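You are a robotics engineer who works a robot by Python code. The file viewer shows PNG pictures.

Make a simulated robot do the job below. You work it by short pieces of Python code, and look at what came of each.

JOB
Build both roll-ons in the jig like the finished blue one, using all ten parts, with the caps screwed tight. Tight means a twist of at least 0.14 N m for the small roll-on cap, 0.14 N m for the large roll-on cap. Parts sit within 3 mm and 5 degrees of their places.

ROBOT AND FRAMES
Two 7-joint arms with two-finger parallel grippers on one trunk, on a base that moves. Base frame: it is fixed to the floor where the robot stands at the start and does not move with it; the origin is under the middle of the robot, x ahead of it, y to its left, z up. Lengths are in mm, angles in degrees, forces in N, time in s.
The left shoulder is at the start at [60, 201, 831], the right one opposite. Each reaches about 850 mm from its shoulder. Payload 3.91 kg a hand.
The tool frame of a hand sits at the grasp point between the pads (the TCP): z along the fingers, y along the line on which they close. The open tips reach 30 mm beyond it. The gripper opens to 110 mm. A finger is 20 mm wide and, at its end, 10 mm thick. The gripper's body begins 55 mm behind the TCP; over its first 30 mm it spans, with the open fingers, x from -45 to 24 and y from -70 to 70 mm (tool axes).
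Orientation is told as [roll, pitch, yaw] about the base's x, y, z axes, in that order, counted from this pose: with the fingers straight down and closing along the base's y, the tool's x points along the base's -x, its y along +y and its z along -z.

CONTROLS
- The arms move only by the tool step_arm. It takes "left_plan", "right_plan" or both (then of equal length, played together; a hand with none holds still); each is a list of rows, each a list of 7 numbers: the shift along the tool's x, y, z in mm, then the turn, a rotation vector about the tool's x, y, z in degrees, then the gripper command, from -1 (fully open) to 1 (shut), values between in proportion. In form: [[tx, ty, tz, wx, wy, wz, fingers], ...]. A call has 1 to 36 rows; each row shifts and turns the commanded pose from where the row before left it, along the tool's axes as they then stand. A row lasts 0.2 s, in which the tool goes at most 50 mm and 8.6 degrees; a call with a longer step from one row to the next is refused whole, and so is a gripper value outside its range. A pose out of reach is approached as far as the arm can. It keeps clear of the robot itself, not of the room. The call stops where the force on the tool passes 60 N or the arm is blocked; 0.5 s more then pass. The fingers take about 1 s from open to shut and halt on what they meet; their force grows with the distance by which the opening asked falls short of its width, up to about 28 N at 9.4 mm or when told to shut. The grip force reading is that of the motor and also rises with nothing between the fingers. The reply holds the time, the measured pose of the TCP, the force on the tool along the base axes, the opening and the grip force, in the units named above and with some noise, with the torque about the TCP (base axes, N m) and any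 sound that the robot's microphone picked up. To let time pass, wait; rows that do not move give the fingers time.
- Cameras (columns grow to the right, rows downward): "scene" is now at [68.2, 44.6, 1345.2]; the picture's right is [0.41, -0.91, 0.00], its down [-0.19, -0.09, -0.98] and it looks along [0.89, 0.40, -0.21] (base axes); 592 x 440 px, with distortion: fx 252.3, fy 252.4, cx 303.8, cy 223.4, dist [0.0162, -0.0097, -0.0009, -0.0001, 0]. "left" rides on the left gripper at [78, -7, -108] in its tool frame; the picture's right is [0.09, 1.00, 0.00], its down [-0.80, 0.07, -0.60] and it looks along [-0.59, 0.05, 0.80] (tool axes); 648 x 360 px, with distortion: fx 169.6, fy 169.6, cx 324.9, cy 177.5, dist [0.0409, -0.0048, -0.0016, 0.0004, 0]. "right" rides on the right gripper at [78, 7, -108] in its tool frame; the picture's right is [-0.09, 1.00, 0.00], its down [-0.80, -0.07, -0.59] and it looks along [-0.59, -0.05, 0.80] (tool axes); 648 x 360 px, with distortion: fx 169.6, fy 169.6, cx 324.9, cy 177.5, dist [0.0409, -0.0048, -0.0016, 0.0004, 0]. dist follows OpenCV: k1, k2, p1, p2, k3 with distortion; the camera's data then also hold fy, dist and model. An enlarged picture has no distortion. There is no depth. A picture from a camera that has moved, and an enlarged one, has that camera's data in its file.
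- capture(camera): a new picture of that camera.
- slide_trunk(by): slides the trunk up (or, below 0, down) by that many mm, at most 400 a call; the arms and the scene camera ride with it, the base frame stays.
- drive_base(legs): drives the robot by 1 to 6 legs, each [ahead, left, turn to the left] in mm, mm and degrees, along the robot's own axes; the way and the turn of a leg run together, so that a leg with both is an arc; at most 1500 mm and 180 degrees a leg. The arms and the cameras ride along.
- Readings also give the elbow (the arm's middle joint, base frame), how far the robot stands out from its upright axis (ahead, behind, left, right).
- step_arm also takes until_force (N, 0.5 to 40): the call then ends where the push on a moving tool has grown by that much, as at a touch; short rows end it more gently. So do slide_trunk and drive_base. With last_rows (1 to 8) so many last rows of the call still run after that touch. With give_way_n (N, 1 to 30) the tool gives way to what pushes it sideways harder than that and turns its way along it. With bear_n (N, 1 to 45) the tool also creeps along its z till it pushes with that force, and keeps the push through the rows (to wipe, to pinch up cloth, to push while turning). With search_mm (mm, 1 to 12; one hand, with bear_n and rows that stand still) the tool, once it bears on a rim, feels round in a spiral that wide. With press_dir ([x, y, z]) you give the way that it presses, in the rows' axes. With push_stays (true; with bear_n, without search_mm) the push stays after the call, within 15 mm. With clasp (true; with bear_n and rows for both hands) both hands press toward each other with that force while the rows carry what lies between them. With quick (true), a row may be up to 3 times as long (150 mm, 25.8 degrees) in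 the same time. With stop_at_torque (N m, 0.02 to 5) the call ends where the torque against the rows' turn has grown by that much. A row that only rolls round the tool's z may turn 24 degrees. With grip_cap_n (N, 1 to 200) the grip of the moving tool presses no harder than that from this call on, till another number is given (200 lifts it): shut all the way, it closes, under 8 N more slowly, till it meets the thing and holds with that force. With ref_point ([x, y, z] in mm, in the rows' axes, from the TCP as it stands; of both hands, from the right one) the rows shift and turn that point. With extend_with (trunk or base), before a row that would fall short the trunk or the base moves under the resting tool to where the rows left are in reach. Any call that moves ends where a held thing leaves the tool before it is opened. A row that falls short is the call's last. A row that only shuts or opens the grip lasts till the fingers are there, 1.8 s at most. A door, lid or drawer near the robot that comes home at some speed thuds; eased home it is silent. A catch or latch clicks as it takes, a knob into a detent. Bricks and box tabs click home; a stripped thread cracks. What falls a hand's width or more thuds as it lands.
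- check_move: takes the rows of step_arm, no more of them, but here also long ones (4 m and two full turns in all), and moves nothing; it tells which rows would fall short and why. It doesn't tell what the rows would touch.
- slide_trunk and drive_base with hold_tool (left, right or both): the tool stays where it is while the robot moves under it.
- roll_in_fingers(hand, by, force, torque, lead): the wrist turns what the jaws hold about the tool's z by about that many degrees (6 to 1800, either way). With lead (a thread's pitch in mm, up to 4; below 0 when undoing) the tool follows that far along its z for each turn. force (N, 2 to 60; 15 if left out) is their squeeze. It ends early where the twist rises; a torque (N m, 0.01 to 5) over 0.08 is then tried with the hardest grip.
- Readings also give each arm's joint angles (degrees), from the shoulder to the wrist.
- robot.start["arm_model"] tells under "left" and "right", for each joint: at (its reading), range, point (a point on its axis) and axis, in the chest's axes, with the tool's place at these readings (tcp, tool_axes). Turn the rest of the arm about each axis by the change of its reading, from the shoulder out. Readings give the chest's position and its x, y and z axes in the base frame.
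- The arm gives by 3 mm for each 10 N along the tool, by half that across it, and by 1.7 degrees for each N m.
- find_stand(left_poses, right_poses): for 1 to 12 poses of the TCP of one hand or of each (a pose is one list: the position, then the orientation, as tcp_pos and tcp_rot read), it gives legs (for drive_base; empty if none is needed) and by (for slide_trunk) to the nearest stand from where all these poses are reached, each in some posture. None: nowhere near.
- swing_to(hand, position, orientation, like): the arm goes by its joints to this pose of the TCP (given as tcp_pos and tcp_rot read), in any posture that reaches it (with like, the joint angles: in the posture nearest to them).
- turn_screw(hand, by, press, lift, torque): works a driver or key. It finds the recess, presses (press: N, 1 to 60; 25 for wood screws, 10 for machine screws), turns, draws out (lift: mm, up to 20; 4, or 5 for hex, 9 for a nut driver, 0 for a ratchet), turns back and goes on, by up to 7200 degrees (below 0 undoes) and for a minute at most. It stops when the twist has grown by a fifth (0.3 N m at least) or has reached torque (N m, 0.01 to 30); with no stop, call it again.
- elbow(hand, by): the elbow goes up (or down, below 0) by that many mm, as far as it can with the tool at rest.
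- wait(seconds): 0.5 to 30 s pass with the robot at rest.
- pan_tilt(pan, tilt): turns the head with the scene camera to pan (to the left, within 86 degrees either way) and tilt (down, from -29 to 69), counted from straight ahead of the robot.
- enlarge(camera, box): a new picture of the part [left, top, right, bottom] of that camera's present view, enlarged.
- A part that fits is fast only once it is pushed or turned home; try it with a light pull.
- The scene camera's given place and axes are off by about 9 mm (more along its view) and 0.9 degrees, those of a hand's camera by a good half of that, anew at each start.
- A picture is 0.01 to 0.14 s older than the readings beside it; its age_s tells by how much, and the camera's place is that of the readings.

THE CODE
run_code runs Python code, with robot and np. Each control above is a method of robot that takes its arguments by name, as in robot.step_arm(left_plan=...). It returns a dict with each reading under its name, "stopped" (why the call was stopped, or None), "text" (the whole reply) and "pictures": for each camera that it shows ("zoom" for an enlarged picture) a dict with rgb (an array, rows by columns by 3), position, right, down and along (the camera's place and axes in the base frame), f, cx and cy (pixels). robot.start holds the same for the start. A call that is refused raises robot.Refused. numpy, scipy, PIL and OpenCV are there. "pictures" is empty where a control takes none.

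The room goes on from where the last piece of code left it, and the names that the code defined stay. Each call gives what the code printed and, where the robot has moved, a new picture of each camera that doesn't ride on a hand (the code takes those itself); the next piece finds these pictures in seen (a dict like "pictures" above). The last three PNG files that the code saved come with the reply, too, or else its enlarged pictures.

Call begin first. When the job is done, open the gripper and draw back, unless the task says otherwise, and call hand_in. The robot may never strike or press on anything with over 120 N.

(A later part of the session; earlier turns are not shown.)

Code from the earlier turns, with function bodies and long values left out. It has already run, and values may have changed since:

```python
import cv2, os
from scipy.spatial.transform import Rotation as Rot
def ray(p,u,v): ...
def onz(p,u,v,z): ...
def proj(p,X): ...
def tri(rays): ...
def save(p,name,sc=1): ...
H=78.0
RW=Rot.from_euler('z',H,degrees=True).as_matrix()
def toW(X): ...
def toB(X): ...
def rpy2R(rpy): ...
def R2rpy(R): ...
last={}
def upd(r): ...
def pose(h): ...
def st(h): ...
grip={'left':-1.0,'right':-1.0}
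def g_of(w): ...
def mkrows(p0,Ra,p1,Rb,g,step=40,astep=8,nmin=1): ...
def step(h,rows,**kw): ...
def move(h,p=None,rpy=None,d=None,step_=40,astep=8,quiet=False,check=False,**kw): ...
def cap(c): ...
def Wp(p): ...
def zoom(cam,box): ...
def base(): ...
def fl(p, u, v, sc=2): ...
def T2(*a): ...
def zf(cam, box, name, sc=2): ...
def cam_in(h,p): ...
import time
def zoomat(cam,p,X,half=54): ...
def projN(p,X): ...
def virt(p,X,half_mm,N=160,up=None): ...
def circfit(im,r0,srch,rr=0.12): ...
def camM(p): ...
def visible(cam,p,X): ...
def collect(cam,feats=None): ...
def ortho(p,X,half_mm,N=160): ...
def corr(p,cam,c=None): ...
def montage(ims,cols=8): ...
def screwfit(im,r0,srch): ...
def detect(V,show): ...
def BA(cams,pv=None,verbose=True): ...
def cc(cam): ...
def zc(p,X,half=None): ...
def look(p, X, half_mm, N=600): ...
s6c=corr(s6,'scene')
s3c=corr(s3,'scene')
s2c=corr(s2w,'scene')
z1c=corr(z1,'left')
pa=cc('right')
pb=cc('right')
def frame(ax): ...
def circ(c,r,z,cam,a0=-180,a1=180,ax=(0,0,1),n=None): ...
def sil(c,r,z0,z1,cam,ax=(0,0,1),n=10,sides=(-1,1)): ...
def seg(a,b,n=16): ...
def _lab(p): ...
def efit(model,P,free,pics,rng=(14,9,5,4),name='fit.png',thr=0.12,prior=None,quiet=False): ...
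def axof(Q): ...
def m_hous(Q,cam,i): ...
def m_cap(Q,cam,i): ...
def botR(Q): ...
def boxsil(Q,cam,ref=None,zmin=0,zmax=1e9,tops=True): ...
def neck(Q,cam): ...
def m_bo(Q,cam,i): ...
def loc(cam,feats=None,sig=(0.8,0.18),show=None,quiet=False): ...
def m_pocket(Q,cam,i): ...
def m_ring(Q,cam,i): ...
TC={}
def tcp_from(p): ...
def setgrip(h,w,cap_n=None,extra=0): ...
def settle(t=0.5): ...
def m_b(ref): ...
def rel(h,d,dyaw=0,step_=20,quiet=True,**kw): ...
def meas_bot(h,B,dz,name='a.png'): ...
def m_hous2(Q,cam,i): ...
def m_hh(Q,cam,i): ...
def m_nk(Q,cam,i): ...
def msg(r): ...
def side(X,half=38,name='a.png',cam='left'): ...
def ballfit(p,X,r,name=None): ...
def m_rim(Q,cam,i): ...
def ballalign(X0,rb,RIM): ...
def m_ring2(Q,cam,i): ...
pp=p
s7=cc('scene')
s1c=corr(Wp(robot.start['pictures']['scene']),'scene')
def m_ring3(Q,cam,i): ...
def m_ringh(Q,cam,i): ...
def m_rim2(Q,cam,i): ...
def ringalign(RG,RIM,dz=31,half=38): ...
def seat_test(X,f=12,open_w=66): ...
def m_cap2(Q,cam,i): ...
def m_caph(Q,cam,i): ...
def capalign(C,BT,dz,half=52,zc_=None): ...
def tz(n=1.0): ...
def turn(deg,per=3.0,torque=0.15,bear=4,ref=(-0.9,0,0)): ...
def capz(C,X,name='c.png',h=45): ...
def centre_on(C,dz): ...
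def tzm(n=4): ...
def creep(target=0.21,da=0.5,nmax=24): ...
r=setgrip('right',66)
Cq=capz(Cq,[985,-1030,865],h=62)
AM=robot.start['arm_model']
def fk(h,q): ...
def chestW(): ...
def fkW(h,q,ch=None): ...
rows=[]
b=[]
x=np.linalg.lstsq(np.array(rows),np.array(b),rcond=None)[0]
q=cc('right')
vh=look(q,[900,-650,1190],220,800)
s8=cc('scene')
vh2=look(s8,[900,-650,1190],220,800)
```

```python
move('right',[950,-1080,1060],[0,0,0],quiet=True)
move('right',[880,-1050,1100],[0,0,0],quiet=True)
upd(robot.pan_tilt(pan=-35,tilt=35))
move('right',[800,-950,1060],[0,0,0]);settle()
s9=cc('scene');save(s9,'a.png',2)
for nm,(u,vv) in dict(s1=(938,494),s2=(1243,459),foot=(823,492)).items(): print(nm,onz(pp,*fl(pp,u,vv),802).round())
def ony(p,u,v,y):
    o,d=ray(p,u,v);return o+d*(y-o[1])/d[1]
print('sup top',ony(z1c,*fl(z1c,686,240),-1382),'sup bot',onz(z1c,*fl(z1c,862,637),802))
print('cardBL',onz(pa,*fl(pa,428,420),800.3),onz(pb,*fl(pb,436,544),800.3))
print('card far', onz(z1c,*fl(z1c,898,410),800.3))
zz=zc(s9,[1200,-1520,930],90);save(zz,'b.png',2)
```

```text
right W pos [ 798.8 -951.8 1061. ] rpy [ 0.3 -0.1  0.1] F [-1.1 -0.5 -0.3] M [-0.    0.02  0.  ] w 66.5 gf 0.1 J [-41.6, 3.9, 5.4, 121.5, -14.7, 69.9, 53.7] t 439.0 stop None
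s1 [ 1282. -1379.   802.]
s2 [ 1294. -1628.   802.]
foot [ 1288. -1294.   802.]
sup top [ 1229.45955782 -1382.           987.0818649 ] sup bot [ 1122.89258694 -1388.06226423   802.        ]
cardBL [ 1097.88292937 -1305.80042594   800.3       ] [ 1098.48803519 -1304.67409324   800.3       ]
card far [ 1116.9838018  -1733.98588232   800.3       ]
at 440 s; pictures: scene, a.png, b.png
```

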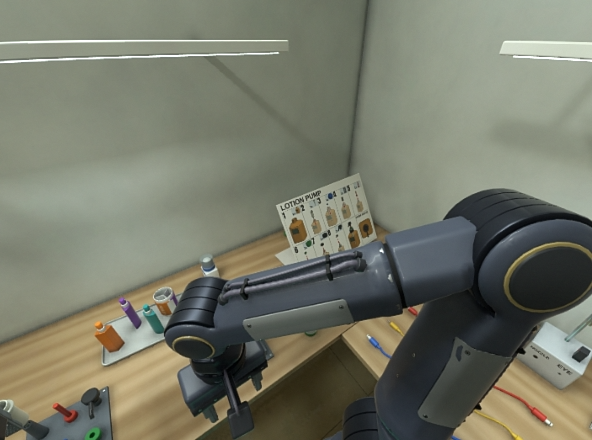

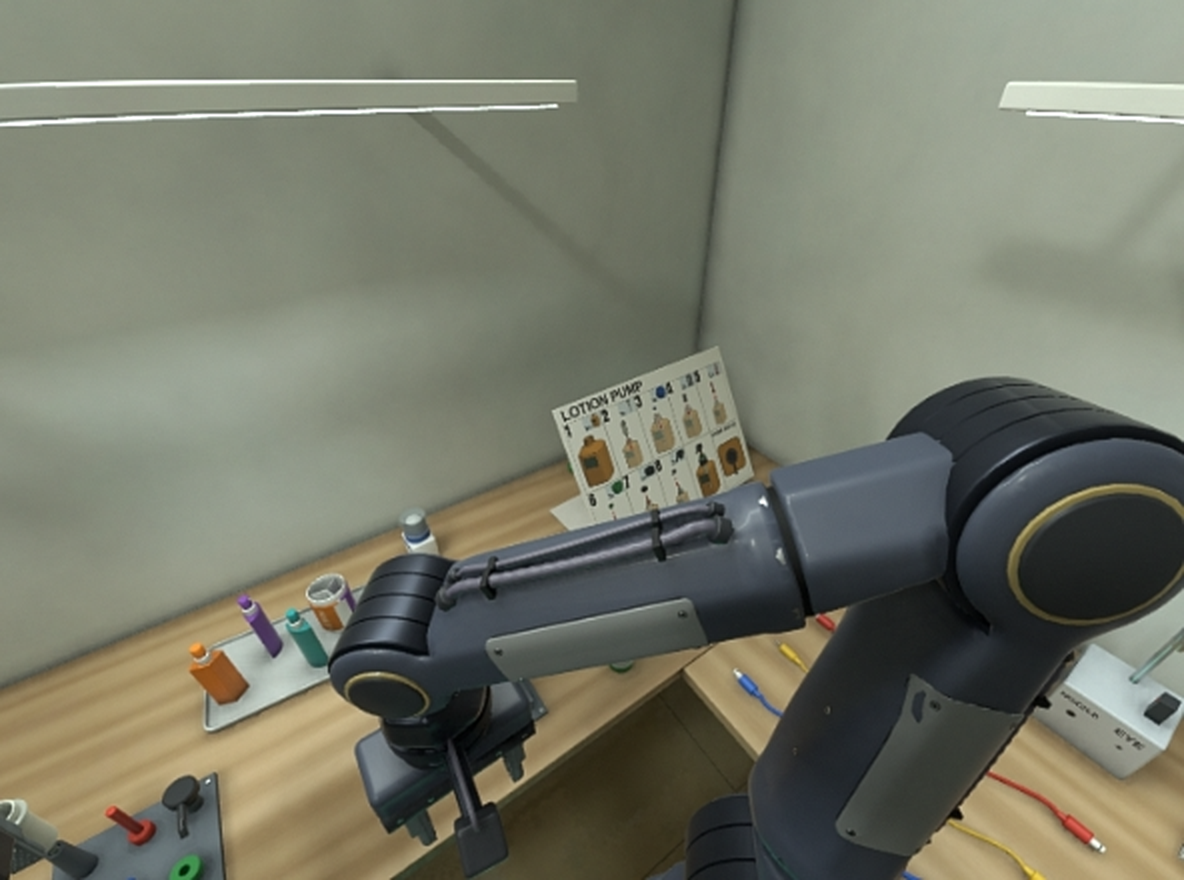

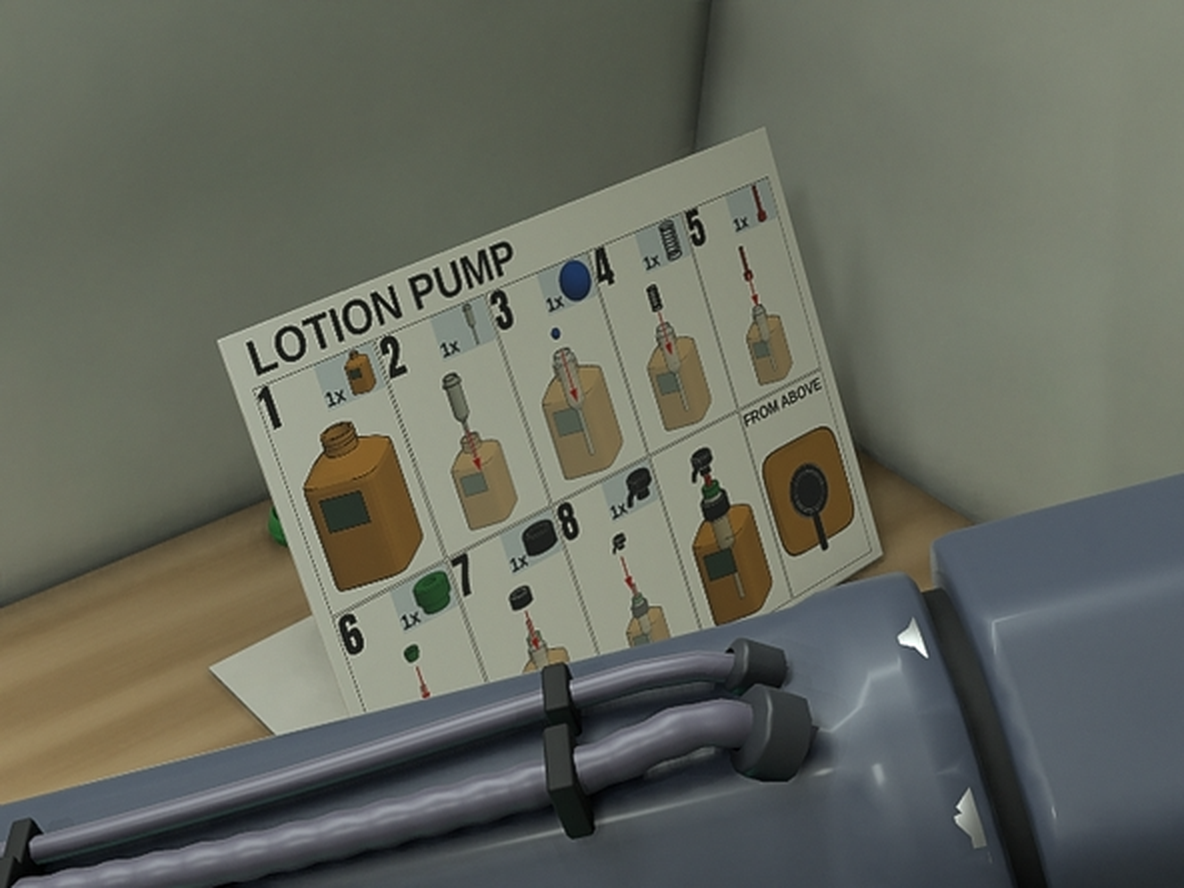

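```python
print('TL',onz(zz,218/2,339/2,1064).round(),'TR',onz(zz,765/2,127/2,1064).round(),'BR',onz(zz,883/2,554/2,800.3).round())
print('lamp ends',tri([ray(s9,577/2,80/2),ray(s1c,279,134),ray(s7,478,15)]),tri([ray(s9,1008/2,82/2),ray(s1c,342,135),ray(s2c,414,34)]),tri([ray(s9,999/2,109/2),ray(s1c,341,138.5),ray(s2c,413.5,38)]))
def boxpts(lo,hi,s=10):
    ax=[np.linspace(l,h,max(2,int(np.ceil((h-l)/s))+1)) for l,h in zip(lo,hi)]
    G=np.stack(np.meshgrid(*ax,indexing='ij'),-1).reshape(-1,3)
    on=((np.isclose(G,lo))|(np.isclose(G,hi))).sum(1)>=2
    return G[on]
def handpts(h,w):
    sg=-1 if h=='left' else 1
    P=[boxpts([-24,-58,-108],[24,58,-55]),boxpts([-45,-18,-105],[-24,18,-55])]
    for s in(-1,1):
        y=sorted([s*w/2,s*(w/2+10)]);P.append(boxpts([-10,y[0],5],[10,y[1],30]))
        y=sorted([s*w/2,s*(w/2+15)]);P.append(boxpts([-11,y[0],-62],[11,y[1],5]))
    t,M=TC[h];cb=boxpts([-20,-20,-30],[20,20,3])@M.T+np.array([80,7*sg,-109]);P.append(cb)
    P=np.vstack(P);rad=np.zeros(len(P))
    S=[np.r_[0,0,z,36] for z in np.linspace(-135,-195,5)]+[np.r_[x,7*sg,-135,12] for x in(40,55,70,85)]
    S=np.array(S);return np.vstack([P,S[:,:3]]),np.r_[rad,S[:,3]]
def armpts(h,q,w,ch=None,held=None):
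    P,A,t,R=fkW(h,q,ch);hp,hr=handpts(h,w) if not isinstance(w,tuple) else w
    pts=[hp@R.T+t];rad=[hr];tag=[np.zeros(len(hr))]
    def add(X,r,k): pts.append(np.atleast_2d(X));rad.append(np.broadcast_to(r,(len(np.atleast_2d(X)),)));tag.append(np.full(len(np.atleast_2d(X)),k))
    add(P[5]+np.array([-14,0,14])[:,None]*A[5],42,1)
    add(np.linspace(P[5],P[3],16)[1:-1],np.linspace(38,46,14),2)
    add(P[3]+np.array([-15,0,15])[:,None]*A[3],56,3)
    add(np.linspace(P[3],P[1],12)[1:],55,4)
    return np.vstack(pts),np.concatenate(rad),np.concatenate(tag)
def overlay(p,X,rad,name):
    im=cv2.resize(p['rgb'],None,fx=2,fy=2,interpolation=cv2.INTER_CUBIC);uv=projN(p,X)*2+0.5;z=(X-p['position'])@p['along']
    for (u,v),r,d in zip(uv,rad,z):
        if d>50: cv2.circle(im,(int(u),int(v)),max(1,int(2*p['f']*r/d)),(0,255,255),1,cv2.LINE_AA)
    save(im,name)
upd(robot.pan_tilt(pan=10,tilt=45))
move('right',[930,-950,1060],[0,0,60]);settle()
s10=cc('scene')
X,rad,tag=armpts('right',last['right_joint angles'],last['right_grip_width']);X2,rad2,_=armpts('left',last['left_joint angles'],110)
overlay(s10,np.vstack([X,X2]),np.r_[rad,rad2],'a.png')
```

```text
TL [ 1246. -1294.  1064.] TR [ 1265. -1711.  1064.] BR [ 1121. -1725.   800.]
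lamp ends (array([ 1120.80011646, -1280.17712348,  1517.33531344]), [2.553131896151601, 2.6709775508541598, 2.8734490191224413]) (array([  826.67631139, -1521.18933848,  1515.65122085]), [0.5127070205959618, 5.399465657871863, 4.900231022746768]) (array([  826.84659605, -1519.16597502,  1497.27631956]), [1.3129916069093073, 1.730642826087268, 2.949465767127395])
right W pos [ 930.7 -950.3 1058.8] rpy [ 0.2  0.2 60.5] F [-0.2  1.1 -0.2] M [ 0.04  0.01 -0.01] w 66.5 gf 0.0 J [-31.4, 19.9, 1.3, 101.7, -18.2, 70.7, -20.1] t 443.0 stop None
at 444 s; pictures: scene, a.png
```

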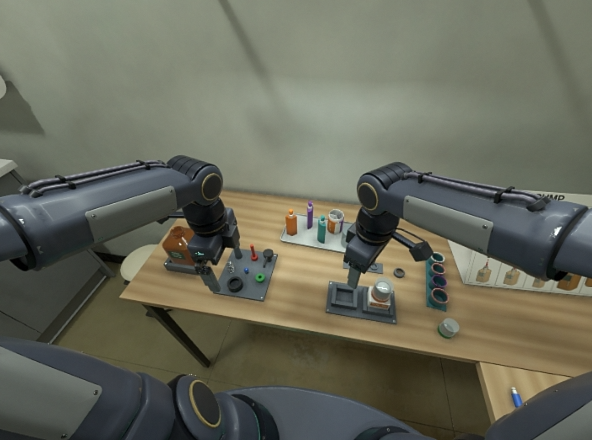

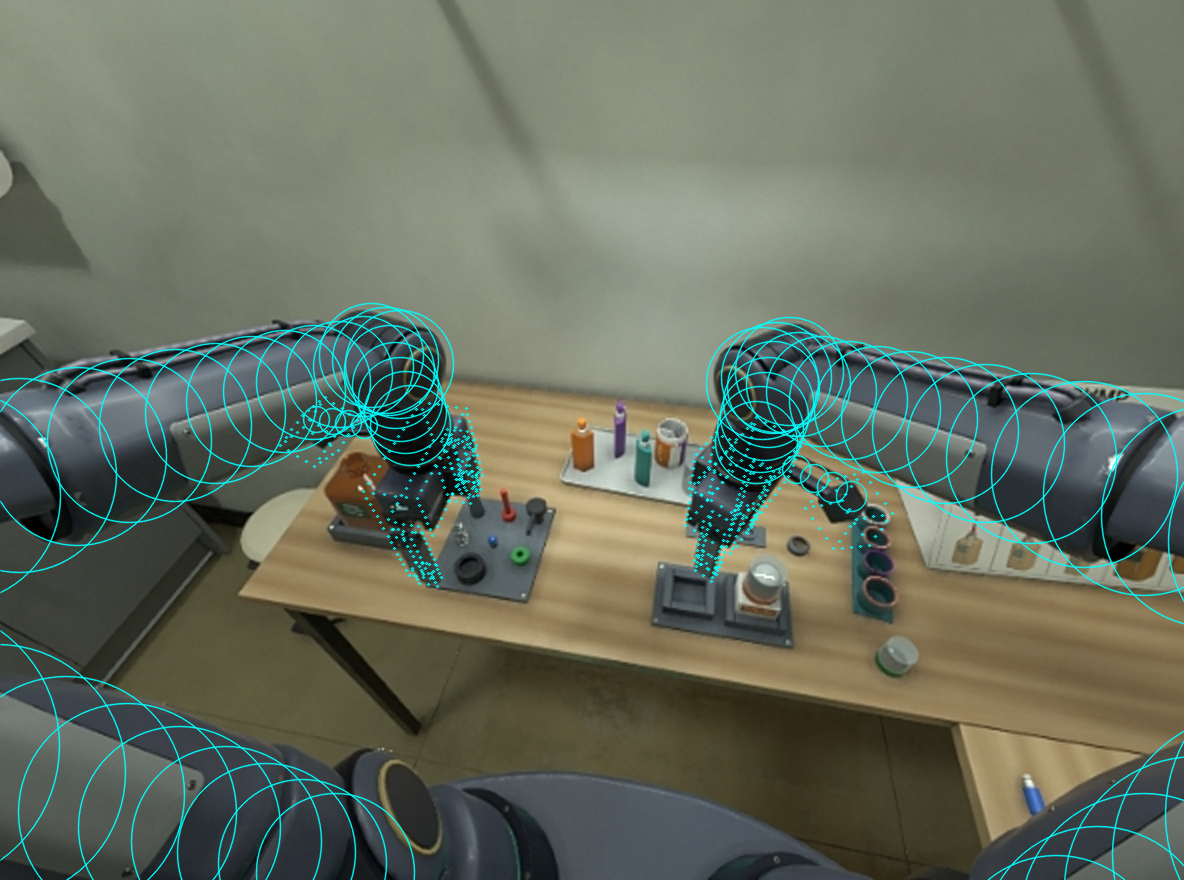

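```python
def handpts(h,w):
    sg=-1 if h=='left' else 1
    P=[boxpts([-24,-58,-108],[24,58,-55],14),boxpts([-45,-18,-105],[-24,18,-55],14)]
    for s in(-1,1):
        y=sorted([s*w/2,s*(w/2+10)]);P.append(boxpts([-10,y[0],5],[10,y[1],30],25))
        y=sorted([s*w/2,s*(w/2+15)]);P.append(boxpts([-11,y[0],-62],[11,y[1],5],25))
    t,M=TC[h];P.append(boxpts([-18,-18,-30],[18,18,0],12)@M.T+np.array([81,7*sg,-110]))
    P=np.vstack(P);rad=np.zeros(len(P))
    S=np.array([np.r_[0,0,z,36] for z in np.linspace(-135,-195,5)]+[np.r_[x,7*sg,-135,12] for x in(40,55,70,85)])
    return np.vstack([P,S[:,:3]]),np.r_[rad,S[:,3]]
def dseg(X,a,b):
    d=b-a;t=np.clip((X-a)@d/(d@d),0,1);return np.linalg.norm(X-a-t[:,None]*d,axis=1)
def dpoly(X,V):
    V=np.array(V,float);n=np.cross(V[1]-V[0],V[2]-V[0]);n/=np.linalg.norm(n);ins=np.ones(len(X),bool);de=np.full(len(X),1e9)
    for i in range(len(V)):
        a,b=V[i],V[(i+1)%len(V)];ins&=(X-a)@np.cross(n,b-a)>=0;de=np.minimum(de,dseg(X,a,b))
    return np.where(ins,np.abs((X-V[0])@n),de)
def dbox(X,lo,hi):
    q=np.maximum(np.array(lo)-X,X-np.array(hi));return np.linalg.norm(np.maximum(q,0),axis=1)+np.minimum(q.max(1),0)
WALLX,WALLY=1420.,-1815.
def clear(X,rad,table=False):
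    D=dict(card=dpoly(X,[[1098,-1304,800],[1118,-1724,800],[1268,-1716,1064],[1248,-1295,1064]])-2,
      sup1=dpoly(X,[[1110,-1388,800],[1284,-1379,800],[1225,-1382,1005]])-2,sup2=dpoly(X,[[1120,-1637,800],[1296,-1628,800],[1237,-1631,1005]])-2,
      wall=WALLX-X[:,0],wallR=X[:,1]-WALLY,
      lampL=np.minimum(dbox(X,[1112,-1282,1485],[1175,-250,1522]),dbox(X,[1112,-1200,1480],[1420,-1100,1540])),
      lampR=np.minimum(dbox(X,[-100,-1580,1485],[830,-1514,1522]),dbox(X,[640,-1820,1480],[760,-1514,1540])),
      tank=dbox(X,[740,-1800,800],[890,-1640,1030]),devs=dbox(X,[-200,-1800,800],[740,-1630,1080]),
      sample=dbox(X,[1300,-1070,800],[1355,-1018,896]),orange=dbox(X,[958,-1062,800],[1012,-998,912]),tray=dbox(X,[1170,-1010,800],[1340,-690,945]),cups=dbox(X,[990,-1245,800],[1240,-1160,855]))
    if table: D['table']=X[:,2]-800
    return {k:float((v-rad).min()) for k,v in D.items()}
def basecl(bx,by,hd,cz):
    R=Rot.from_euler('z',hd,degrees=True).as_matrix()[:2,:2];b=np.array([bx,by])
    col=np.array([[-110,88],[-110,-88],[-235,88],[-235,-88],[-287,50],[-287,-50]])@R.T+b
    c1=min((869-col[:,0]).min(),(col[:,1]+1277).min())
    pl=np.array([[-137,230],[128,238],[165,125],[180,0],[165,-125],[128,-238],[-137,-230]],float)@R.T+b
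    d=cv2.pointPolygonTest(pl.astype(np.float32),(985.,-1030.),True);c2=-d-36
    hp=np.array([[*(R@[20,0]+b),cz+470]]);c3=min(dbox(hp,[1112,-1282,1400],[1175,-250,1700])[0],dbox(hp,[-100,-1580,1400],[830,-1514,1700])[0])-120
    return c1,c2,c3
HP={}
def simple_arm(h,b,tcp,R,sw,w):
    bx,by,hd,cz=b;Rb=Rot.from_euler('z',hd,degrees=True).as_matrix();sg=1 if h=='left' else -1
    S=np.array([bx,by,cz])+Rb@np.array([59,201*sg,0]);W=tcp-205*R[:,2];d=W-S;L=np.linalg.norm(d);d/=L
    if L>640: return None,L
    a=(338**2-312**2+L*L)/(2*L);r=np.sqrt(338**2-a*a);up=np.array([0,0,1.])-d[2]*d;up/=np.linalg.norm(up);out=np.cross(up,d)*sg
    E=S+a*d+r*(np.cos(np.radians(sw))*up+np.sin(np.radians(sw))*out)
    f=(W-E)/312;j6=np.degrees(np.arccos(f@R[:,2]));A=np.cross(f,R[:,2]);A/=np.linalg.norm(A)
    if (h,w) not in HP: HP[(h,w)]=handpts(h,w)
    hp,hr=HP[(h,w)]
    X=np.vstack([hp@R.T+tcp,W+np.array([-14,0,14])[:,None]*A,np.linspace(W,E,16)[1:-1],E[None],np.linspace(E,S,8)[1:]])
    return (X,np.r_[hr,[42]*3,np.linspace(38,46,14),66,[55]*7],E,j6),L
def gpose(G,yaw,lean,dz):
    R=rpy2R([0,-lean,yaw]);return np.array(G,float)-dz*R[:,2],R
from scipy.optimize import differential_evolution
def cost(x,h,G,w,dz,verbose=False,fixb=None):
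    b=fixb if fixb is not None else (x[3],x[4],x[5],1135)
    tcp,R=gpose(G,x[0],x[1],dz);a,L=simple_arm(h,b,tcp,R,x[2],w)
    if a is None: return 100+L-640
    c=clear(a[0],a[1]);bc=basecl(*b)
    v=np.array(list(c.values())+[bc[0]-8,bc[1]-10,bc[2]-20,(108-a[3])*2,(620-L)])
    if verbose: print({k:round(v) for k,v in c.items() if v<80},'base',np.round(bc),'j6',round(a[3]),'L',round(L),'elbow',a[2].round())
    return 4*np.log(np.exp(-np.clip(v,-200,200)/4).sum())
t=time.time()
for h in('left','right'):
    o=differential_evolution(cost,[(-120,30),(0,60),(-60,75),(650,980),(-1400,-950),(-110,40)],args=(h,[1362,-1760,856],52,24),seed=1,maxiter=60,popsize=10,tol=1e-4,polish=False)
    print(h,o.x.round(),round(-o.fun,1));cost(o.x,h,[1362,-1760,856],52,24,True)
print(time.time()-t)
```

```text
left [  -76.    56.    64.   788. -1312.   -69.] 12.8
{'card': 25, 'sup2': 18, 'wall': 14, 'wallR': 36} base [37. 42. 64.] j6 15 L 450 elbow [ 1334. -1312.  1150.]
right [  -63.    18.   -25.   770. -1139.     8.] 2.3
{'card': 6, 'sup2': 34, 'wall': 7, 'wallR': 29} base [ 19.  21. 202.] j6 47 L 604 elbow [ 1145. -1489.  1211.]
38.921812295913696
at 444 s; pictures: none, as the robot has not moved
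```

```python
def cost2(x,h,G,w,dz,lean,b,yaw=None,verbose=False):
    tcp,R=gpose(G,x[0] if yaw is None else yaw,lean,dz);a,L=simple_arm(h,b,tcp,R,x[1],w)
    if a is None: return 100+L-640
    c=clear(a[0],a[1]);v=np.array(list(c.values())+[(108-a[3])*2])
    if verbose: print(lean,np.round(x),{k:round(v) for k,v in c.items() if v<45},'j6',round(a[3]),'L',round(L),'E',a[2].round())
    return 2*np.log(np.exp(-np.clip(v,-200,200)/2).sum())
bst=(790,-1315,-70,1135);print(basecl(*bst))
for nm,G,w,dz,yaw in[('bottle',[1362,-1760,838],54,20,-68),('bottle free',[1362,-1760,838],54,20,None),('housing',[1373,-1416,818],44,26,None)]:
    print(nm)
    for lean in(10,20,30,40,50):
        best=min(((cost2([y,s],'left',G,w,dz,lean,bst,yaw),y,s) for y in ([0] if yaw else range(-100,10,5)) for s in range(-30,91,10)))
        cost2(best[1:],'left',G,w,dz,lean,bst,yaw,True)
```

```text
(np.float64(33.929265136663616), 45.75133293356889, np.float64(60.20614758428178))
bottle
10 [ 0 10] {'card': 25, 'sup2': 36, 'wall': 0, 'wallR': 19} j6 40 L 552 E [ 1220. -1523.  1262.]
20 [ 0 10] {'card': 13, 'sup2': 19, 'wall': 5, 'wallR': 29} j6 23 L 518 E [ 1223. -1509.  1280.]
30 [ 0 50] {'card': 10, 'sup2': 10, 'wall': 10, 'wallR': 28} j6 28 L 489 E [ 1312. -1402.  1215.]
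40 [ 0 70] {'card': 15, 'sup2': 4, 'wall': 15, 'wallR': 28} j6 33 L 465 E [ 1334. -1345.  1143.]
50 [ 0 60] {'card': 12, 'sup2': -2, 'wall': 18, 'wallR': 28} j6 24 L 449 E [ 1333. -1348.  1163.]
bottle free
10 [-50  10] {'card': 17, 'sup2': 32, 'wall': 7, 'wallR': 10} j6 39 L 551 E [ 1215. -1528.  1263.]
20 [-65  10] {'card': 9, 'sup2': 12, 'wall': 7, 'wallR': 28} j6 22 L 517 E [ 1221. -1511.  1280.]
30 [-70  50] {'card': 13, 'sup2': 15, 'wall': 9, 'wallR': 30} j6 27 L 490 E [ 1312. -1401.  1214.]
40 [-75  60] {'card': 25, 'sup2': 20, 'wall': 10, 'wallR': 32} j6 22 L 472 E [ 1330. -1356.  1175.]
50 [-75  60] {'card': 24, 'sup2': 14, 'wall': 13, 'wallR': 32} j6 16 L 458 E [ 1334. -1338.  1161.]
housing
10 [  0 -10] {'card': 28, 'sup1': 24, 'wall': 17} j6 9 L 364 E [ 1234. -1431.  1341.]
20 [-40  20] {'card': 17, 'sup1': 25, 'wall': 14} j6 10 L 335 E [ 1274. -1261.  1327.]
30 [-55  90] {'card': 17, 'sup1': 23, 'wall': 11} j6 52 L 330 E [ 1195. -1034.  1067.]
40 [-60  50] {'card': 26, 'sup1': 18, 'wall': 14, 'cups': 34} j6 10 L 331 E [ 1238. -1077.  1217.]
50 [-65  60] {'sup1': 18, 'wall': 14, 'cups': 32} j6 2 L 346 E [ 1199. -1031.  1159.]
at 444 s; pictures: none, as the robot has not moved
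```

```python
def now(h,w=None,show=60):
    X,rad,tag=armpts(h,last[h+'_joint angles'],last[h+'_grip_width'] if w is None else w)
    P,A,t,R=fkW(h,last[h+'_joint angles']);X=X+np.where(tag[:,None]<=2,pose(h)[0]-t,0)
    c=clear(X,rad,True);print('  ',h,'clear',{k:round(v) for k,v in c.items() if v<show},'E',toW(last[h+'_elbow']).round());return c
r=upd(robot.slide_trunk(by=1135-last['chest position'][2]));base()
move('right',[850,-1250,1060],[0,0,-20],quiet=True);now('right')
move('right',[650,-1450,1020],[0,0,-75],quiet=True);now('right')
move('right',[446,-1449,1000],[0,0,-115]);now('right')
move('left',[976,-739,1060],[0,0,0]);now('left');base()
upd(robot.pan_tilt(pan=-70,tilt=45))
```

```text
base W [ 546.2 -889.     0. ] -0.09999999999999432 chest z 1135.6 [443.0, 287.0, 392.0, 323.0]
   right clear {} E [  602. -1202.  1452.]
   right clear {} E [  652. -1228.  1443.]
right W pos [  444.  -1448.   1002.6] rpy [ 1.000e-01  2.000e-01 -1.153e+02] F [-0.2 -0.6 -0.7] M [ 0.04 -0.03  0.03] w 66.5 gf 0.1 J [68.8, 21.7, -61.1, 103.9, 38.6, 54.1, -30.6] t 452.3 stop None
   right clear {} E [  653. -1304.  1392.]
left W pos [ 976.7 -738.7 1060.1] rpy [ 0.1 -0.1  0. ] F [0.2 0.6 0.1] M [-0.02 -0.02  0.  ] w 109.5 gf 0.1 J [12.6, 28.8, 34.5, 105.8, -39.5, 63.6, 42.0] t 455.3 stop None
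   left clear {} E [ 765. -551. 1404.]
base W [ 546.2 -889.     0. ] -0.09999999999999432 chest z 1135.7 [482.0, 287.0, 411.0, 615.0]
at 457 s; pictures: scene
```

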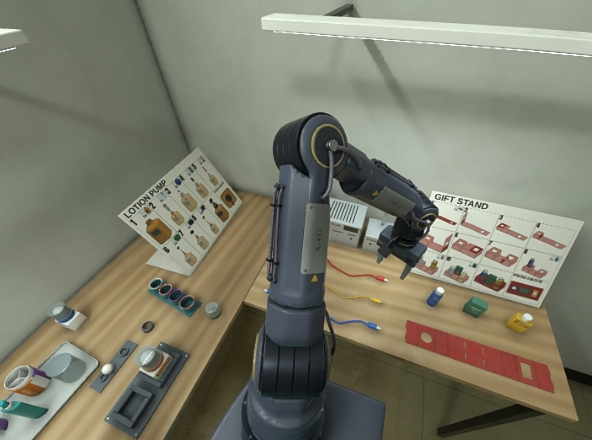

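```python
r=upd(robot.elbow(hand='right',by=-40));r=upd(robot.elbow(hand='left',by=-50));st('right');st('left');now('left');now('right')
def sim_base(bx,by,hd):
    C=Rot.from_euler('z',hd,degrees=True).as_matrix();ch=(np.array([bx,by,last['chest position'][2]]),C);out={}
    for h in('left','right'):
        X,rad,tag=armpts(h,last[h+'_joint angles'],last[h+'_grip_width'],ch);c=clear(X,rad,True);k=min(c,key=c.get);out[h]=(k,round(c[k]))
    print((round(bx),round(by),round(hd)),out,np.round(basecl(bx,by,hd,last['chest position'][2])))
for hd in(-20,-45,-70): sim_base(546,-889,hd)
for a in np.linspace(0.2,1,5): sim_base(546+a*244,-889-a*426,-70)
r=upd(robot.drive_base(legs=[[0,0,-70]]));print(r['stopped']);base()
upd(robot.pan_tilt(pan=20,tilt=55))
```

```text
right W pos [  444.7 -1447.4  1002. ] rpy [-2.00e-01  1.00e-01 -1.15e+02] F [ 0.8 -0.3 -0.9] M [-0.01 -0.    0.01] w 66.5 gf 0.1 J [59.8, 32.9, -79.2, 104.0, 52.9, 62.9, -40.9] t 459.6 stop None
left W pos [ 977.6 -738.4 1059.2] rpy [ 0.1 -0.1  0. ] F [-0.6 -0.4 -0.5] M [-0.03 -0.03  0.01] w 109.5 gf 0.1 J [29.1, 38.7, 59.8, 105.9, -53.4, 74.2, 52.8] t 459.6 stop None
   left clear {} E [ 794. -498. 1349.]
   right clear {} E [  698. -1335.  1348.]
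(546, -889, -20) {'left': ('orange', 124), 'right': ('lampR', 148)} [343. 245. 427.]
(546, -889, -45) {'left': ('orange', 118), 'right': ('table', 171)} [339. 224. 432.]
(546, -889, -70) {'left': ('lampL', 122), 'right': ('table', 171)} [278. 164. 439.]
(595, -974, -70) {'left': ('lampL', 91), 'right': ('table', 171)} [229.  88. 390.]
(644, -1059, -70) {'left': ('lampL', 67), 'right': ('lampR', 154)} [180.  58. 316.]
(692, -1145, -70) {'left': ('lampL', 68), 'right': ('lampR', 96)} [132.  44. 231.]
(741, -1230, -70) {'left': ('lampL', 75), 'right': ('lampR', 70)} [ 83.  30. 145.]
(790, -1315, -70) {'left': ('card', 89), 'right': ('lampR', 72)} [34. 46. 60.]
None
base W [ 550.4 -883.9    0. ] -71.1 chest z 1137.0 [481.0, 287.0, 465.0, 612.0]
at 465 s; pictures: scene
```

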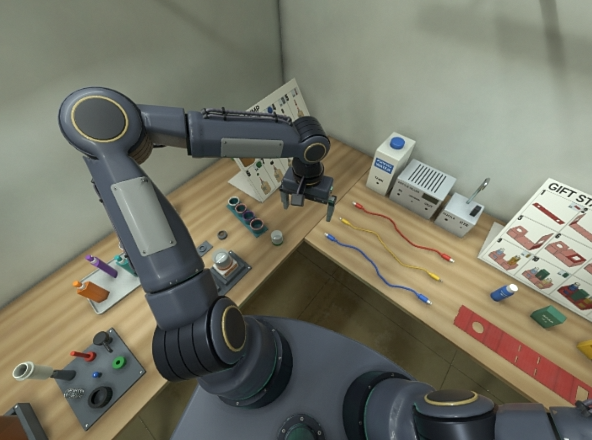

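```python
def drive_to(x,y,hd=None):
    bx,by,h0=last['robot x, y, heading'];b=toW([bx,by,0]);h0-=H
    d=Rot.from_euler('z',-h0,degrees=True).as_matrix()@(np.array([x,y,0])-b)
    legs=[[float(d[0]),float(d[1]),0]]
    if hd is not None and abs(hd-h0)>0.7: legs.append([0,0,float(hd-h0)])
    r=upd(robot.drive_base(legs=legs));msg(r);base();return r
for a in np.linspace(0.25,1,4): sim_base(550+a*150,-884-a*386,-71)
r=drive_to(700,-1270)
now('left');now('right')
```

```text
(588, -980, -71) {'left': ('lampL', 92), 'right': ('table', 172)} [234.  95. 395.]
(625, -1077, -71) {'left': ('lampL', 72), 'right': ('lampR', 145)} [197.  83. 298.]
(662, -1174, -71) {'left': ('lampL', 68), 'right': ('lampR', 84)} [159.  82. 202.]
(700, -1270, -71) {'left': ('tank', 25), 'right': ('lampR', 69)} [ 82.  81. 105.]
base W [  696.6 -1265.      0. ] -70.7 chest z 1138.1 [481.0, 287.0, 466.0, 612.0]
   left clear {'tank': 25} E [ 1144. -1373.  1349.]
   right clear {} E [  322. -1562.  1347.]
at 468 s; pictures: scene
```

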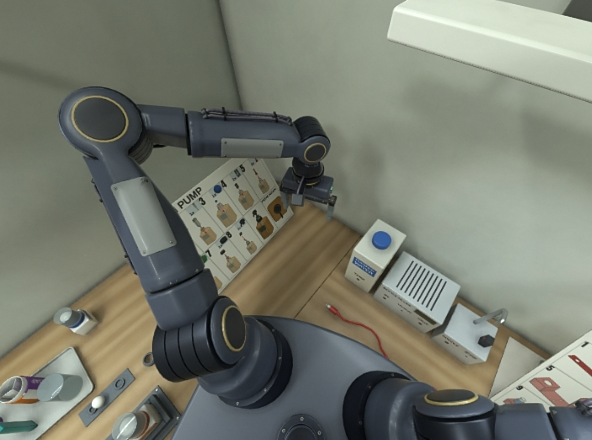

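```python
sim_base(790,-1315,last['robot x, y, heading'][2]-H)
r=drive_to(790,-1315)
now('left',show=120);now('right',show=120);st('left')
upd(robot.pan_tilt(pan=45,tilt=50))
```

```text
(790, -1315, -71) {'left': ('card', 95), 'right': ('lampR', 69)} [32. 47. 60.]
base W [  793.9 -1320.1     0. ] -70.6 chest z 1136.9 [481.0, 287.0, 466.0, 612.0]
   left clear {'card': 90, 'sup2': 101, 'wall': 117, 'wallR': 87, 'tank': 118} E [ 1237. -1424.  1348.]
   right clear {'lampR': 72} E [  418. -1611.  1351.]
left W pos [ 1074.8 -1678.4  1059. ] rpy [  0.1  -0.1 -70.7] F [-0.3  0.3 -0.1] M [-0.    0.01 -0.02] w 109.5 gf 0.0 J [29.0, 38.7, 59.7, 105.8, -53.3, 74.2, 52.7] t 469.4 stop None
at 471 s; pictures: scene
```

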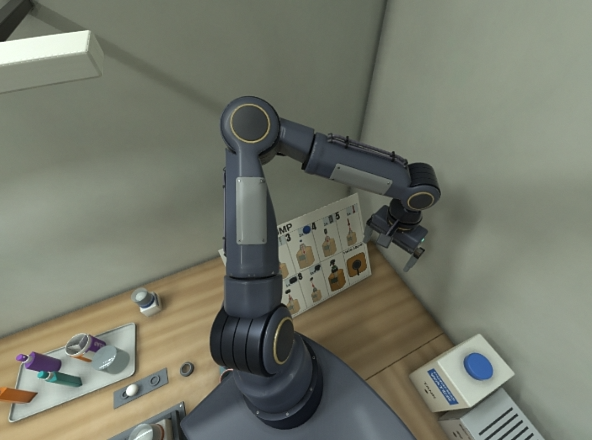

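```python
def ikq(h,q0,p,R,E=None,wE=0.05,it=25):
    q=np.array(q0,float);ch=chestW()
    for _ in range(it):
        P,A,t,Rc=fkW(h,q,ch);e=np.r_[p-t,200*Rot.from_matrix(R@Rc.T).as_rotvec()]
        J=np.vstack([np.cross(A,t-P).T,200*A.T]);Jp=J.T@np.linalg.inv(J@J.T+4*np.eye(6));dq=Jp@e
        if E is not None:
            n=np.linalg.svd(J)[2][-1];Je=np.cross(A[:3],P[3]-P[:3]).T@n[:3];dq=dq+n*np.clip((Je@(E-P[3]))/(Je@Je+1),-0.15,0.15)
        dq=np.degrees(dq);m=np.abs(dq).max();q+=dq*min(1,10/m if m>0 else 1)
        if m<0.01: break
    return q
def swivel(h,q):
    P,A,t,R=fkW(h,q);S,E,W=P[1],P[3],P[5];d=(W-S)/np.linalg.norm(W-S);up=np.array([0,0,1.])-d[2]*d;up/=np.linalg.norm(up);out=np.cross(up,d)*(1 if h=='left' else -1)
    return np.degrees(np.arctan2((E-S)@out,(E-S)@up))
HELD={'left':None,'right':None}
def qclear(h,q,w,p=None,table=True):
    if (h,w) not in HP: HP[(h,w)]=handpts(h,w)
    X,rad,tag=armpts(h,q,HP[(h,w)]);P,A,t,R=fkW(h,q)
    if p is not None: X=X+np.where(tag[:,None]<=2,p-t,0);t=p
    c=clear(X,rad,table)
    if HELD[h] is not None:
        c2=clear(HELD[h]@R.T+t,0);c.update({'held_'+k:v for k,v in c2.items()})
    rg=np.array(AM[h]['range']);lim=np.minimum(q-rg[:,0],rg[:,1]-q);return c,lim
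def interp(p0,Ra,p1,Rb,step_=25,astep=6):
    rv=Rot.from_matrix(Ra.T@Rb).as_rotvec();n=int(max(1,np.ceil(np.linalg.norm(p1-p0)/step_),np.ceil(np.degrees(np.linalg.norm(rv))/astep)))
    return [(p0+(p1-p0)*a,Ra@Rot.from_rotvec(rv*a).as_matrix()) for a in np.arange(1,n+1)/n]
def short(c,th=45): return {k:round(v) for k,v in sorted(c.items(),key=lambda kv:kv[1]) if v<th}
def preview(h,wps,w,q=None,start=None,every=False):
    q=np.array(last[h+'_joint angles'] if q is None else q,float);p0,Ra=start or pose(h)
    for p1,rp in wps:
        p1=np.array(p1,float);Rb=rpy2R(rp) if np.ndim(rp)==1 else rp;worst={};lm=1e9
        for p,R in interp(p0,Ra,p1,Rb,15,4):
            q=ikq(h,q,p,R);c,lim=qclear(h,q,w);lm=min(lm,lim.min())
            for k,v in c.items(): worst[k]=min(worst.get(k,1e9),v)
        print(p1.round(),R2rpy(Rb).round(),'min',short(worst),'lim',round(lm),'sw',round(swivel(h,q)),'q',q.round());p0,Ra=p1,Rb
    return q
def safe(h,p1,rp,margin=8,step_=25,uf=6,table=True,verbose=False):
    p0,Ra=pose(h);p1=np.array(p1,float);Rb=rpy2R(rp) if np.ndim(rp)==1 else rp;w=int(round(last[h+'_grip_width']))
    cp,cR=p0,Ra
    for p,R in interp(p0,Ra,p1,Rb,step_,6):
        pm,Rm=pose(h);q0=np.array(last[h+'_joint angles']);off=pm-fkW(h,q0)[2]
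        q=ikq(h,q0,p-off,R);c,lim=qclear(h,q,w,p,table);c0,_=qclear(h,q0,w,pm,table)
        bad=[k for k in c if c[k]<margin and c[k]<c0[k]-0.3]
        if bad: print('HALT before step',p.round(),short(c),'sw',round(swivel(h,q)));st(h);return False
        r=step(h,mkrows(cp,cR,p,R,grip[h],step_+1,6.5),until_force=uf);cp,cR=p,R
        qn=np.array(last[h+'_joint angles']);c,lim=qclear(h,qn,w,pose(h)[0],table)
        if verbose: print(pose(h)[0].round(),short(c),'sw',round(swivel(h,qn)),'pred',round(swivel(h,q)))
        if r['stopped']: print('STOP',r['stopped']);st(h);return False
        msg(r)
    st(h);print('   ',short(c),'sw',round(swivel(h,qn)),'lim',lim.round());return True
setgrip('left',54)
print(swivel('left',last['left_joint angles']))
preview('left',[([1090,-1660,1150],[0,-10,-75]),([1320,-1690,1150],[0,-10,-80])],54)
safe('left',[1090,-1660,1150],[0,-10,-75],verbose=True) and safe('left',[1320,-1690,1150],[0,-10,-80],verbose=True)
settle();g1=cc('left');save(g1['rgb'][::-1,::-1],'a.png',2)
```

```text
left W pos [ 1074.2 -1677.4  1060.2] rpy [  0.1   0.  -70.7] F [ 0.2  0.8 -0.8] M [ 0.02 -0.01  0.  ] w 54.5 gf 0.0 J [29.1, 38.7, 59.6, 105.6, -53.2, 74.4, 52.3] t 472.6 stop None
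54.46751622179717
[ 1090. -1660.  1150.] [ -0. -10. -75.] min {'lampL': 44} lim 41 sw 49 q [ 41.  23.  73. 107. -46.  74.  41.]
[ 1320. -1690.  1150.] [  0. -10. -80.] min {'wall': 40, 'lampL': 45} lim 32 sw 62 q [ 53.  37.  68.  76. -53.  83.   2.]
[ 1078. -1671.  1082.] {} sw 53 pred 53
[ 1082. -1668.  1105.] {} sw 51 pred 52
[ 1087. -1664.  1127.] {} sw 50 pred 50
[ 1090. -1660.  1149.] {'lampL': 41} sw 48 pred 49
left W pos [ 1090.4 -1659.8  1149.2] rpy [ -0.1 -10.2 -75.2] F [0.3 0.9 0.4] M [-0.01 -0.01  0.01] w 54.5 gf 0.1 J [40.6, 22.7, 72.3, 106.9, -45.6, 73.2, 41.0] t 478.2 stop None
    {'lampL': 41} sw 48 lim [ 88.  95.  75.  45. 118.  42. 131.]
[ 1114. -1663.  1150.] {'lampL': 44} sw 50 pred 49
[ 1137. -1664.  1149.] {'lampL': 45} sw 50 pred 51
[ 1159. -1668.  1149.] {} sw 51 pred 52
[ 1183. -1671.  1151.] {} sw 53 pred 53
[ 1208. -1674.  1149.] {} sw 54 pred 54
[ 1230. -1678.  1150.] {} sw 55 pred 55
[ 1253. -1679.  1150.] {} sw 57 pred 56
[ 1275. -1683.  1151.] {} sw 58 pred 59
[ 1297. -1686.  1149.] {} sw 59 pred 60
[ 1320. -1688.  1152.] {'wall': 40} sw 61 pred 61
left W pos [ 1320.4 -1688.5  1151.8] rpy [ -0.1  -9.7 -79.8] F [ 0.2 -0.1  0.9] M [0.01 0.   0.03] w 54.5 gf 0.1 J [52.8, 36.1, 68.0, 76.1, -53.1, 83.0, 2.1] t 492.6 stop None
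    {'wall': 40} sw 61 lim [ 76.  82.  79.  74. 111.  32. 170.]
at 493 s; pictures: scene, a.png
```

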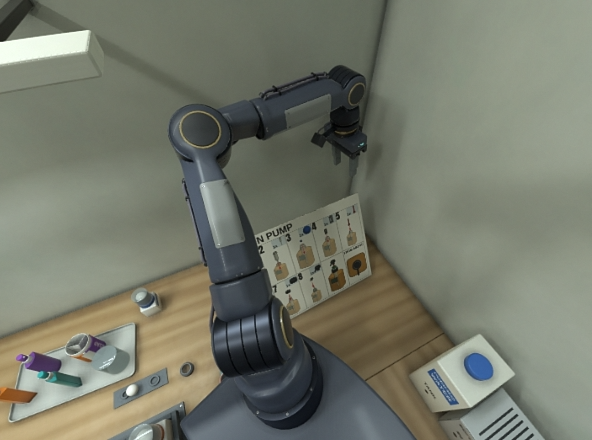

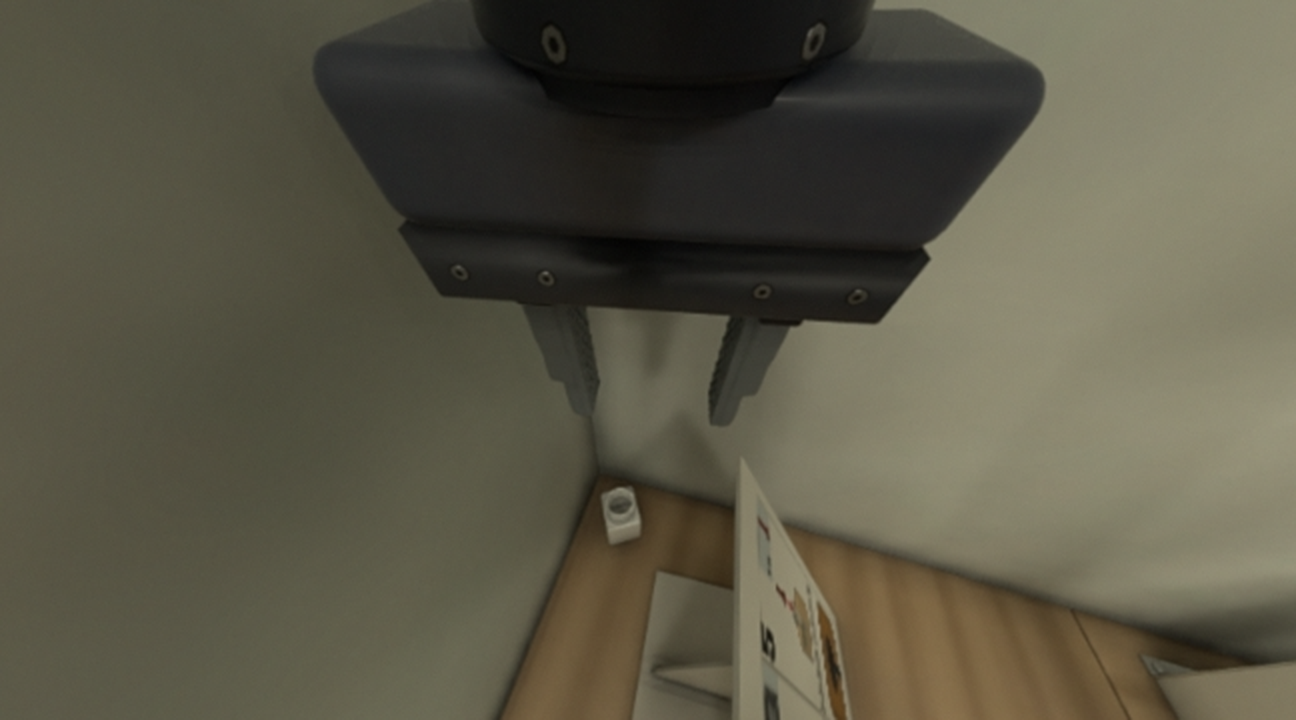

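```python
for nm,(u,v),z in [('corner',(599,477),800),('backedge',(505,705),800),('rightedge',(1070,608),800),('cardTR',(741,458),1064),('cardtop',(733,715),1064),('footR',(657,571),802),('sup2',(650,672),802),('neck',(620,503),862)]: print(nm,onz(g1,*fl(g1,u,v),z).round())
print(tri([ray(g1,*fl(g1,741,458)),ray(zz,765/2,127/2)]))
X=onz(g1,*fl(g1,620,503),862)
vg=look(g1,[X[0],X[1],832],55)
print(tri([ray(g1,*fl(g1,620,503)),ray(z1c,*fl(z1c,542,263))]))
save(vg,'a.png')
```

```text
corner [ 1412. -1803.   800.]
backedge [ 1415. -1575.   800.]
rightedge [  870. -1806.   800.]
cardTR [ 1265. -1713.  1064.]
cardtop [ 1263. -1603.  1064.]
footR [ 1306. -1712.   802.]
sup2 [ 1293. -1629.   802.]
neck [ 1362. -1750.   862.]
(array([ 1265.48955893, -1712.16519841,  1063.87094584]), [0.39730050292210145, 0.39730050292210195])
(array([ 1364.57774924, -1750.79216984,   859.46691714]), [2.424266707661998, 2.424266707662316])
at 493 s; pictures: a.png
```

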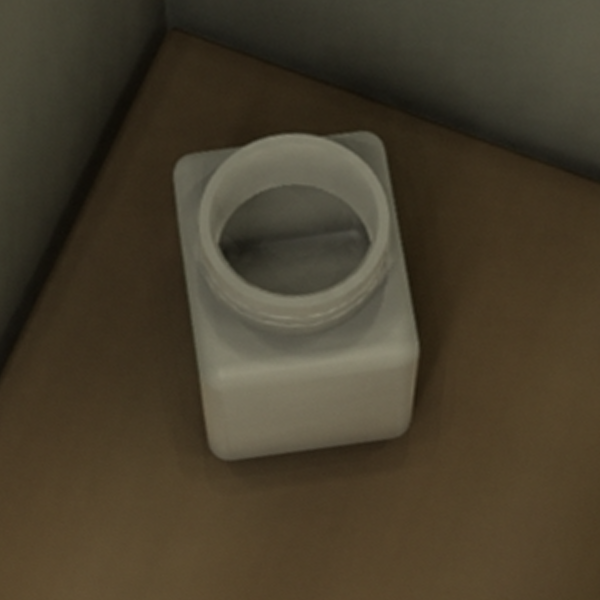

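```python
for nm,(u,v) in dict(a=(216,460),b=(408,432)).items(): print(onz(vg,u,v,800.3))
BG=dict(x=1362,y=-1750,z=800.3,yaw=25,a=19.7,b=23.7,hb=46,rc=4,r=16.7,ri=14.6,h=60)
def m_bt(ref): return lambda Q,cam,i: boxsil(Q,cam,ref,tops=True)+neck(Q,cam)
BG=efit(m_bt(BG),BG,['x','y','yaw'],[vg],rng=(25,15,9),name=None)
BG=efit(m_bt(BG),BG,['x','y','yaw','a','b','hb','h','r','ri'],[vg],rng=(9,6,4),name='a.png',prior=dict(hb=3,h=3))
```

```text
[ 1369.07147044 -1725.30987591   800.3       ]
[ 1336.89976365 -1744.39617384   800.3       ]
{'x': 1364.04, 'y': -1752.84, 'yaw': 30.13} med res 1.0
{'x': 1364.14, 'y': -1753.46, 'yaw': 30.26, 'a': 19.56, 'b': 23.38, 'hb': 44.91, 'h': 58.1, 'r': 16.7, 'ri': 14.26} med res 0.23
at 493 s; pictures: a.png
```

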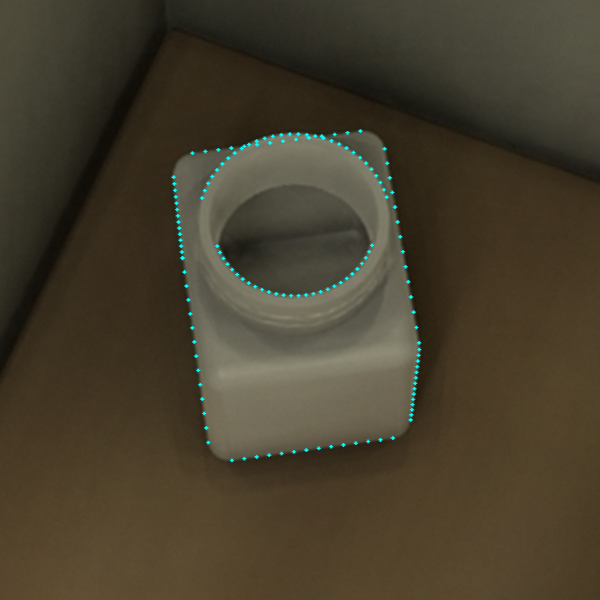

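```python
bx,by,h0=last['robot x, y, heading'];b_=toW([bx,by,0]);bst=(b_[0],b_[1],h0-H,last['chest position'][2]);print(bst)
for nm,G,w,dz in[('body',[1364,-1753.5,836],54,20),('neck',[1364,-1753.5,855],46,25)]:
    print(nm)
    for lean in(10,15,20,25,30,35,40,50):
        best=min(((cost2([y,s],'left',G,w,dz,lean,bst),y,s) for y in range(-90,-20,4) for s in range(-20,81,10)))
        cost2(best[1:],'left',G,w,dz,lean,bst,None,True)
```

```text
(np.float64(793.8118909062734), np.float64(-1320.1046821581258), -70.6, 1135.9)
body
10 [-38  10] {'card': 13, 'sup2': 31, 'wall': 12, 'wallR': 9} j6 38 L 540 E [ 1218. -1532.  1270.]
15 [-54   0] {'card': 8, 'sup2': 16, 'wall': 7, 'wallR': 24} j6 27 L 521 E [ 1196. -1544.  1284.]
20 [-62  10] {'card': 8, 'sup2': 7, 'wall': 6, 'wallR': 33} j6 20 L 505 E [ 1226. -1513.  1287.]
25 [-66  60] {'card': 10, 'sup2': 12, 'wall': 7, 'wallR': 34} j6 40 L 491 E [ 1326. -1392.  1189.]
30 [-70  50] {'card': 16, 'sup2': 18, 'wall': 7, 'wallR': 36} j6 26 L 479 E [ 1319. -1397.  1217.]
35 [-70  60] {'card': 18, 'sup2': 14, 'wall': 9, 'wallR': 36} j6 29 L 467 E [ 1333. -1366.  1183.]
40 [-70  70] {'card': 20, 'sup2': 11, 'wall': 12, 'wallR': 36} j6 31 L 457 E [ 1340. -1337.  1143.]
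50 [-74  60] {'card': 26, 'sup2': 16, 'wall': 12, 'wallR': 38} j6 17 L 447 E [ 1339. -1335.  1162.]
neck
10 [-42 -20] {'card': 19, 'sup2': 30, 'wall': 10, 'wallR': 12} j6 41 L 536 E [ 1140. -1583.  1279.]
15 [-50 -20] {'card': 9, 'sup2': 19, 'wall': 10, 'wallR': 22} j6 33 L 516 E [ 1135. -1580.  1289.]
20 [-62 -10] {'card': 11, 'sup2': 13, 'wall': 7, 'wallR': 36} j6 24 L 500 E [ 1166. -1553.  1304.]
25 [-66 -10] {'card': 10, 'sup2': 18, 'wall': 8, 'wallR': 38} j6 20 L 485 E [ 1169. -1548.  1308.]
30 [-70  10] {'card': 11, 'sup2': 24, 'wall': 8, 'wallR': 40} j6 8 L 473 E [ 1230. -1491.  1308.]
35 [-74  20] {'card': 17, 'sup2': 30, 'wall': 7, 'wallR': 42} j6 3 L 464 E [ 1263. -1455.  1295.]
40 [-70  50] {'card': 12, 'sup2': 17, 'wall': 13, 'wallR': 40} j6 19 L 448 E [ 1323. -1371.  1226.]
50 [-74  60] {'card': 23, 'sup2': 23, 'wall': 13, 'wallR': 43} j6 18 L 437 E [ 1338. -1327.  1178.]
at 493 s; pictures: none, as the robot has not moved
```

```python
def best_at(z,lean,y,w=54,held=None,sws=range(20,81,10)):
    out=[]
    for x in range(1325,1362,3):
        for yaw in range(-95,-65,3):
            for s in sws:
                R=rpy2R([0,-lean,yaw]);a,L=simple_arm('left',bst,np.array([x,y,z],float),R,s,w)
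                if a is None: continue
                c=clear(a[0],a[1]);out.append((min(c.values()),x,yaw,s,short(c,40)))
    return max(out,key=lambda t:t[0])
t=time.time()
for z,y in[(1100,-1720),(1040,-1720),(990,-1720),(950,-1720),(920,-1720),(890,-1715)]:
    print(z,best_at(z,45,y,sws=(45,60,70)))
print(time.time()-t)
```

```text
1100 (37.43482917205529, 1337, -68, 45, {'wall': 37, 'card': 38})
1040 (16.75024006365049, 1337, -95, 45, {'card': 17, 'wall': 17})
990 (16.391395844063936, 1346, -89, 45, {'wall': 16, 'card': 19})
950 (21.777879490152145, 1337, -92, 45, {'wall': 22, 'card': 22, 'sup2': 39})
920 (25.9117491261236, 1328, -95, 45, {'sup2': 26, 'wall': 26, 'card': 28})
890 (21.967399570069603, 1340, -89, 45, {'sup2': 22, 'wall': 22, 'card': 26})
12.948580741882324
at 493 s; pictures: none, as the robot has not moved
```

```python
Gb=np.array([1364,-1753.5,836]);tf,Rf=gpose(Gb,-73,45,20);print(tf)
wps=[([1335,-1715,1130],[0,-45,-90]),([1338,-1715,1040],[0,-45,-93]),([1343,-1715,990],[0,-45,-90]),([1340,-1712,915],[0,-45,-88]),(tf-50*Rf[:,2],[0,-45,-73]),(tf,[0,-45,-73])]
q=preview('left',wps,54)
```

```text
[ 1359.8652397  -1739.97580844   850.14213562]
[ 1335. -1715.  1130.] [ -0. -45. -90.] min {'wall': 27} lim 36 sw 69 q [ 78.  43.  84.  94. -55.  42. -11.]
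[ 1338. -1715.  1040.] [  0. -45. -93.] min {'card': 16, 'wall': 19} lim 51 sw 70 q [ 77.  52.  76.  96. -62.  35. -14.]
[ 1343. -1715.   990.] [ -0. -45. -90.] min {'card': 15, 'wall': 19} lim 52 sw 66 q [ 75.  54.  68.  98. -69.  27.  -9.]
[ 1340. -1712.   915.] [  0. -45. -88.] min {'card': 16, 'wall': 20, 'sup2': 27} lim 54 sw 60 q [ 71.  57.  54.  98. -81.  15.   2.]
[ 1350. -1706.   885.] [  0. -45. -73.] min {'card': 8, 'sup2': 11, 'wall': 21} lim 36 sw 68 q [  73.   65.   59.  101. -128.   26.   52.]
[ 1360. -1740.   850.] [  0. -45. -73.] min {'wall': 11, 'card': 14, 'sup2': 15, 'table': 22, 'wallR': 37} lim 35 sw 70 q [  68.   72.   56.   92. -129.   25.   50.]
at 493 s; pictures: none, as the robot has not moved
```

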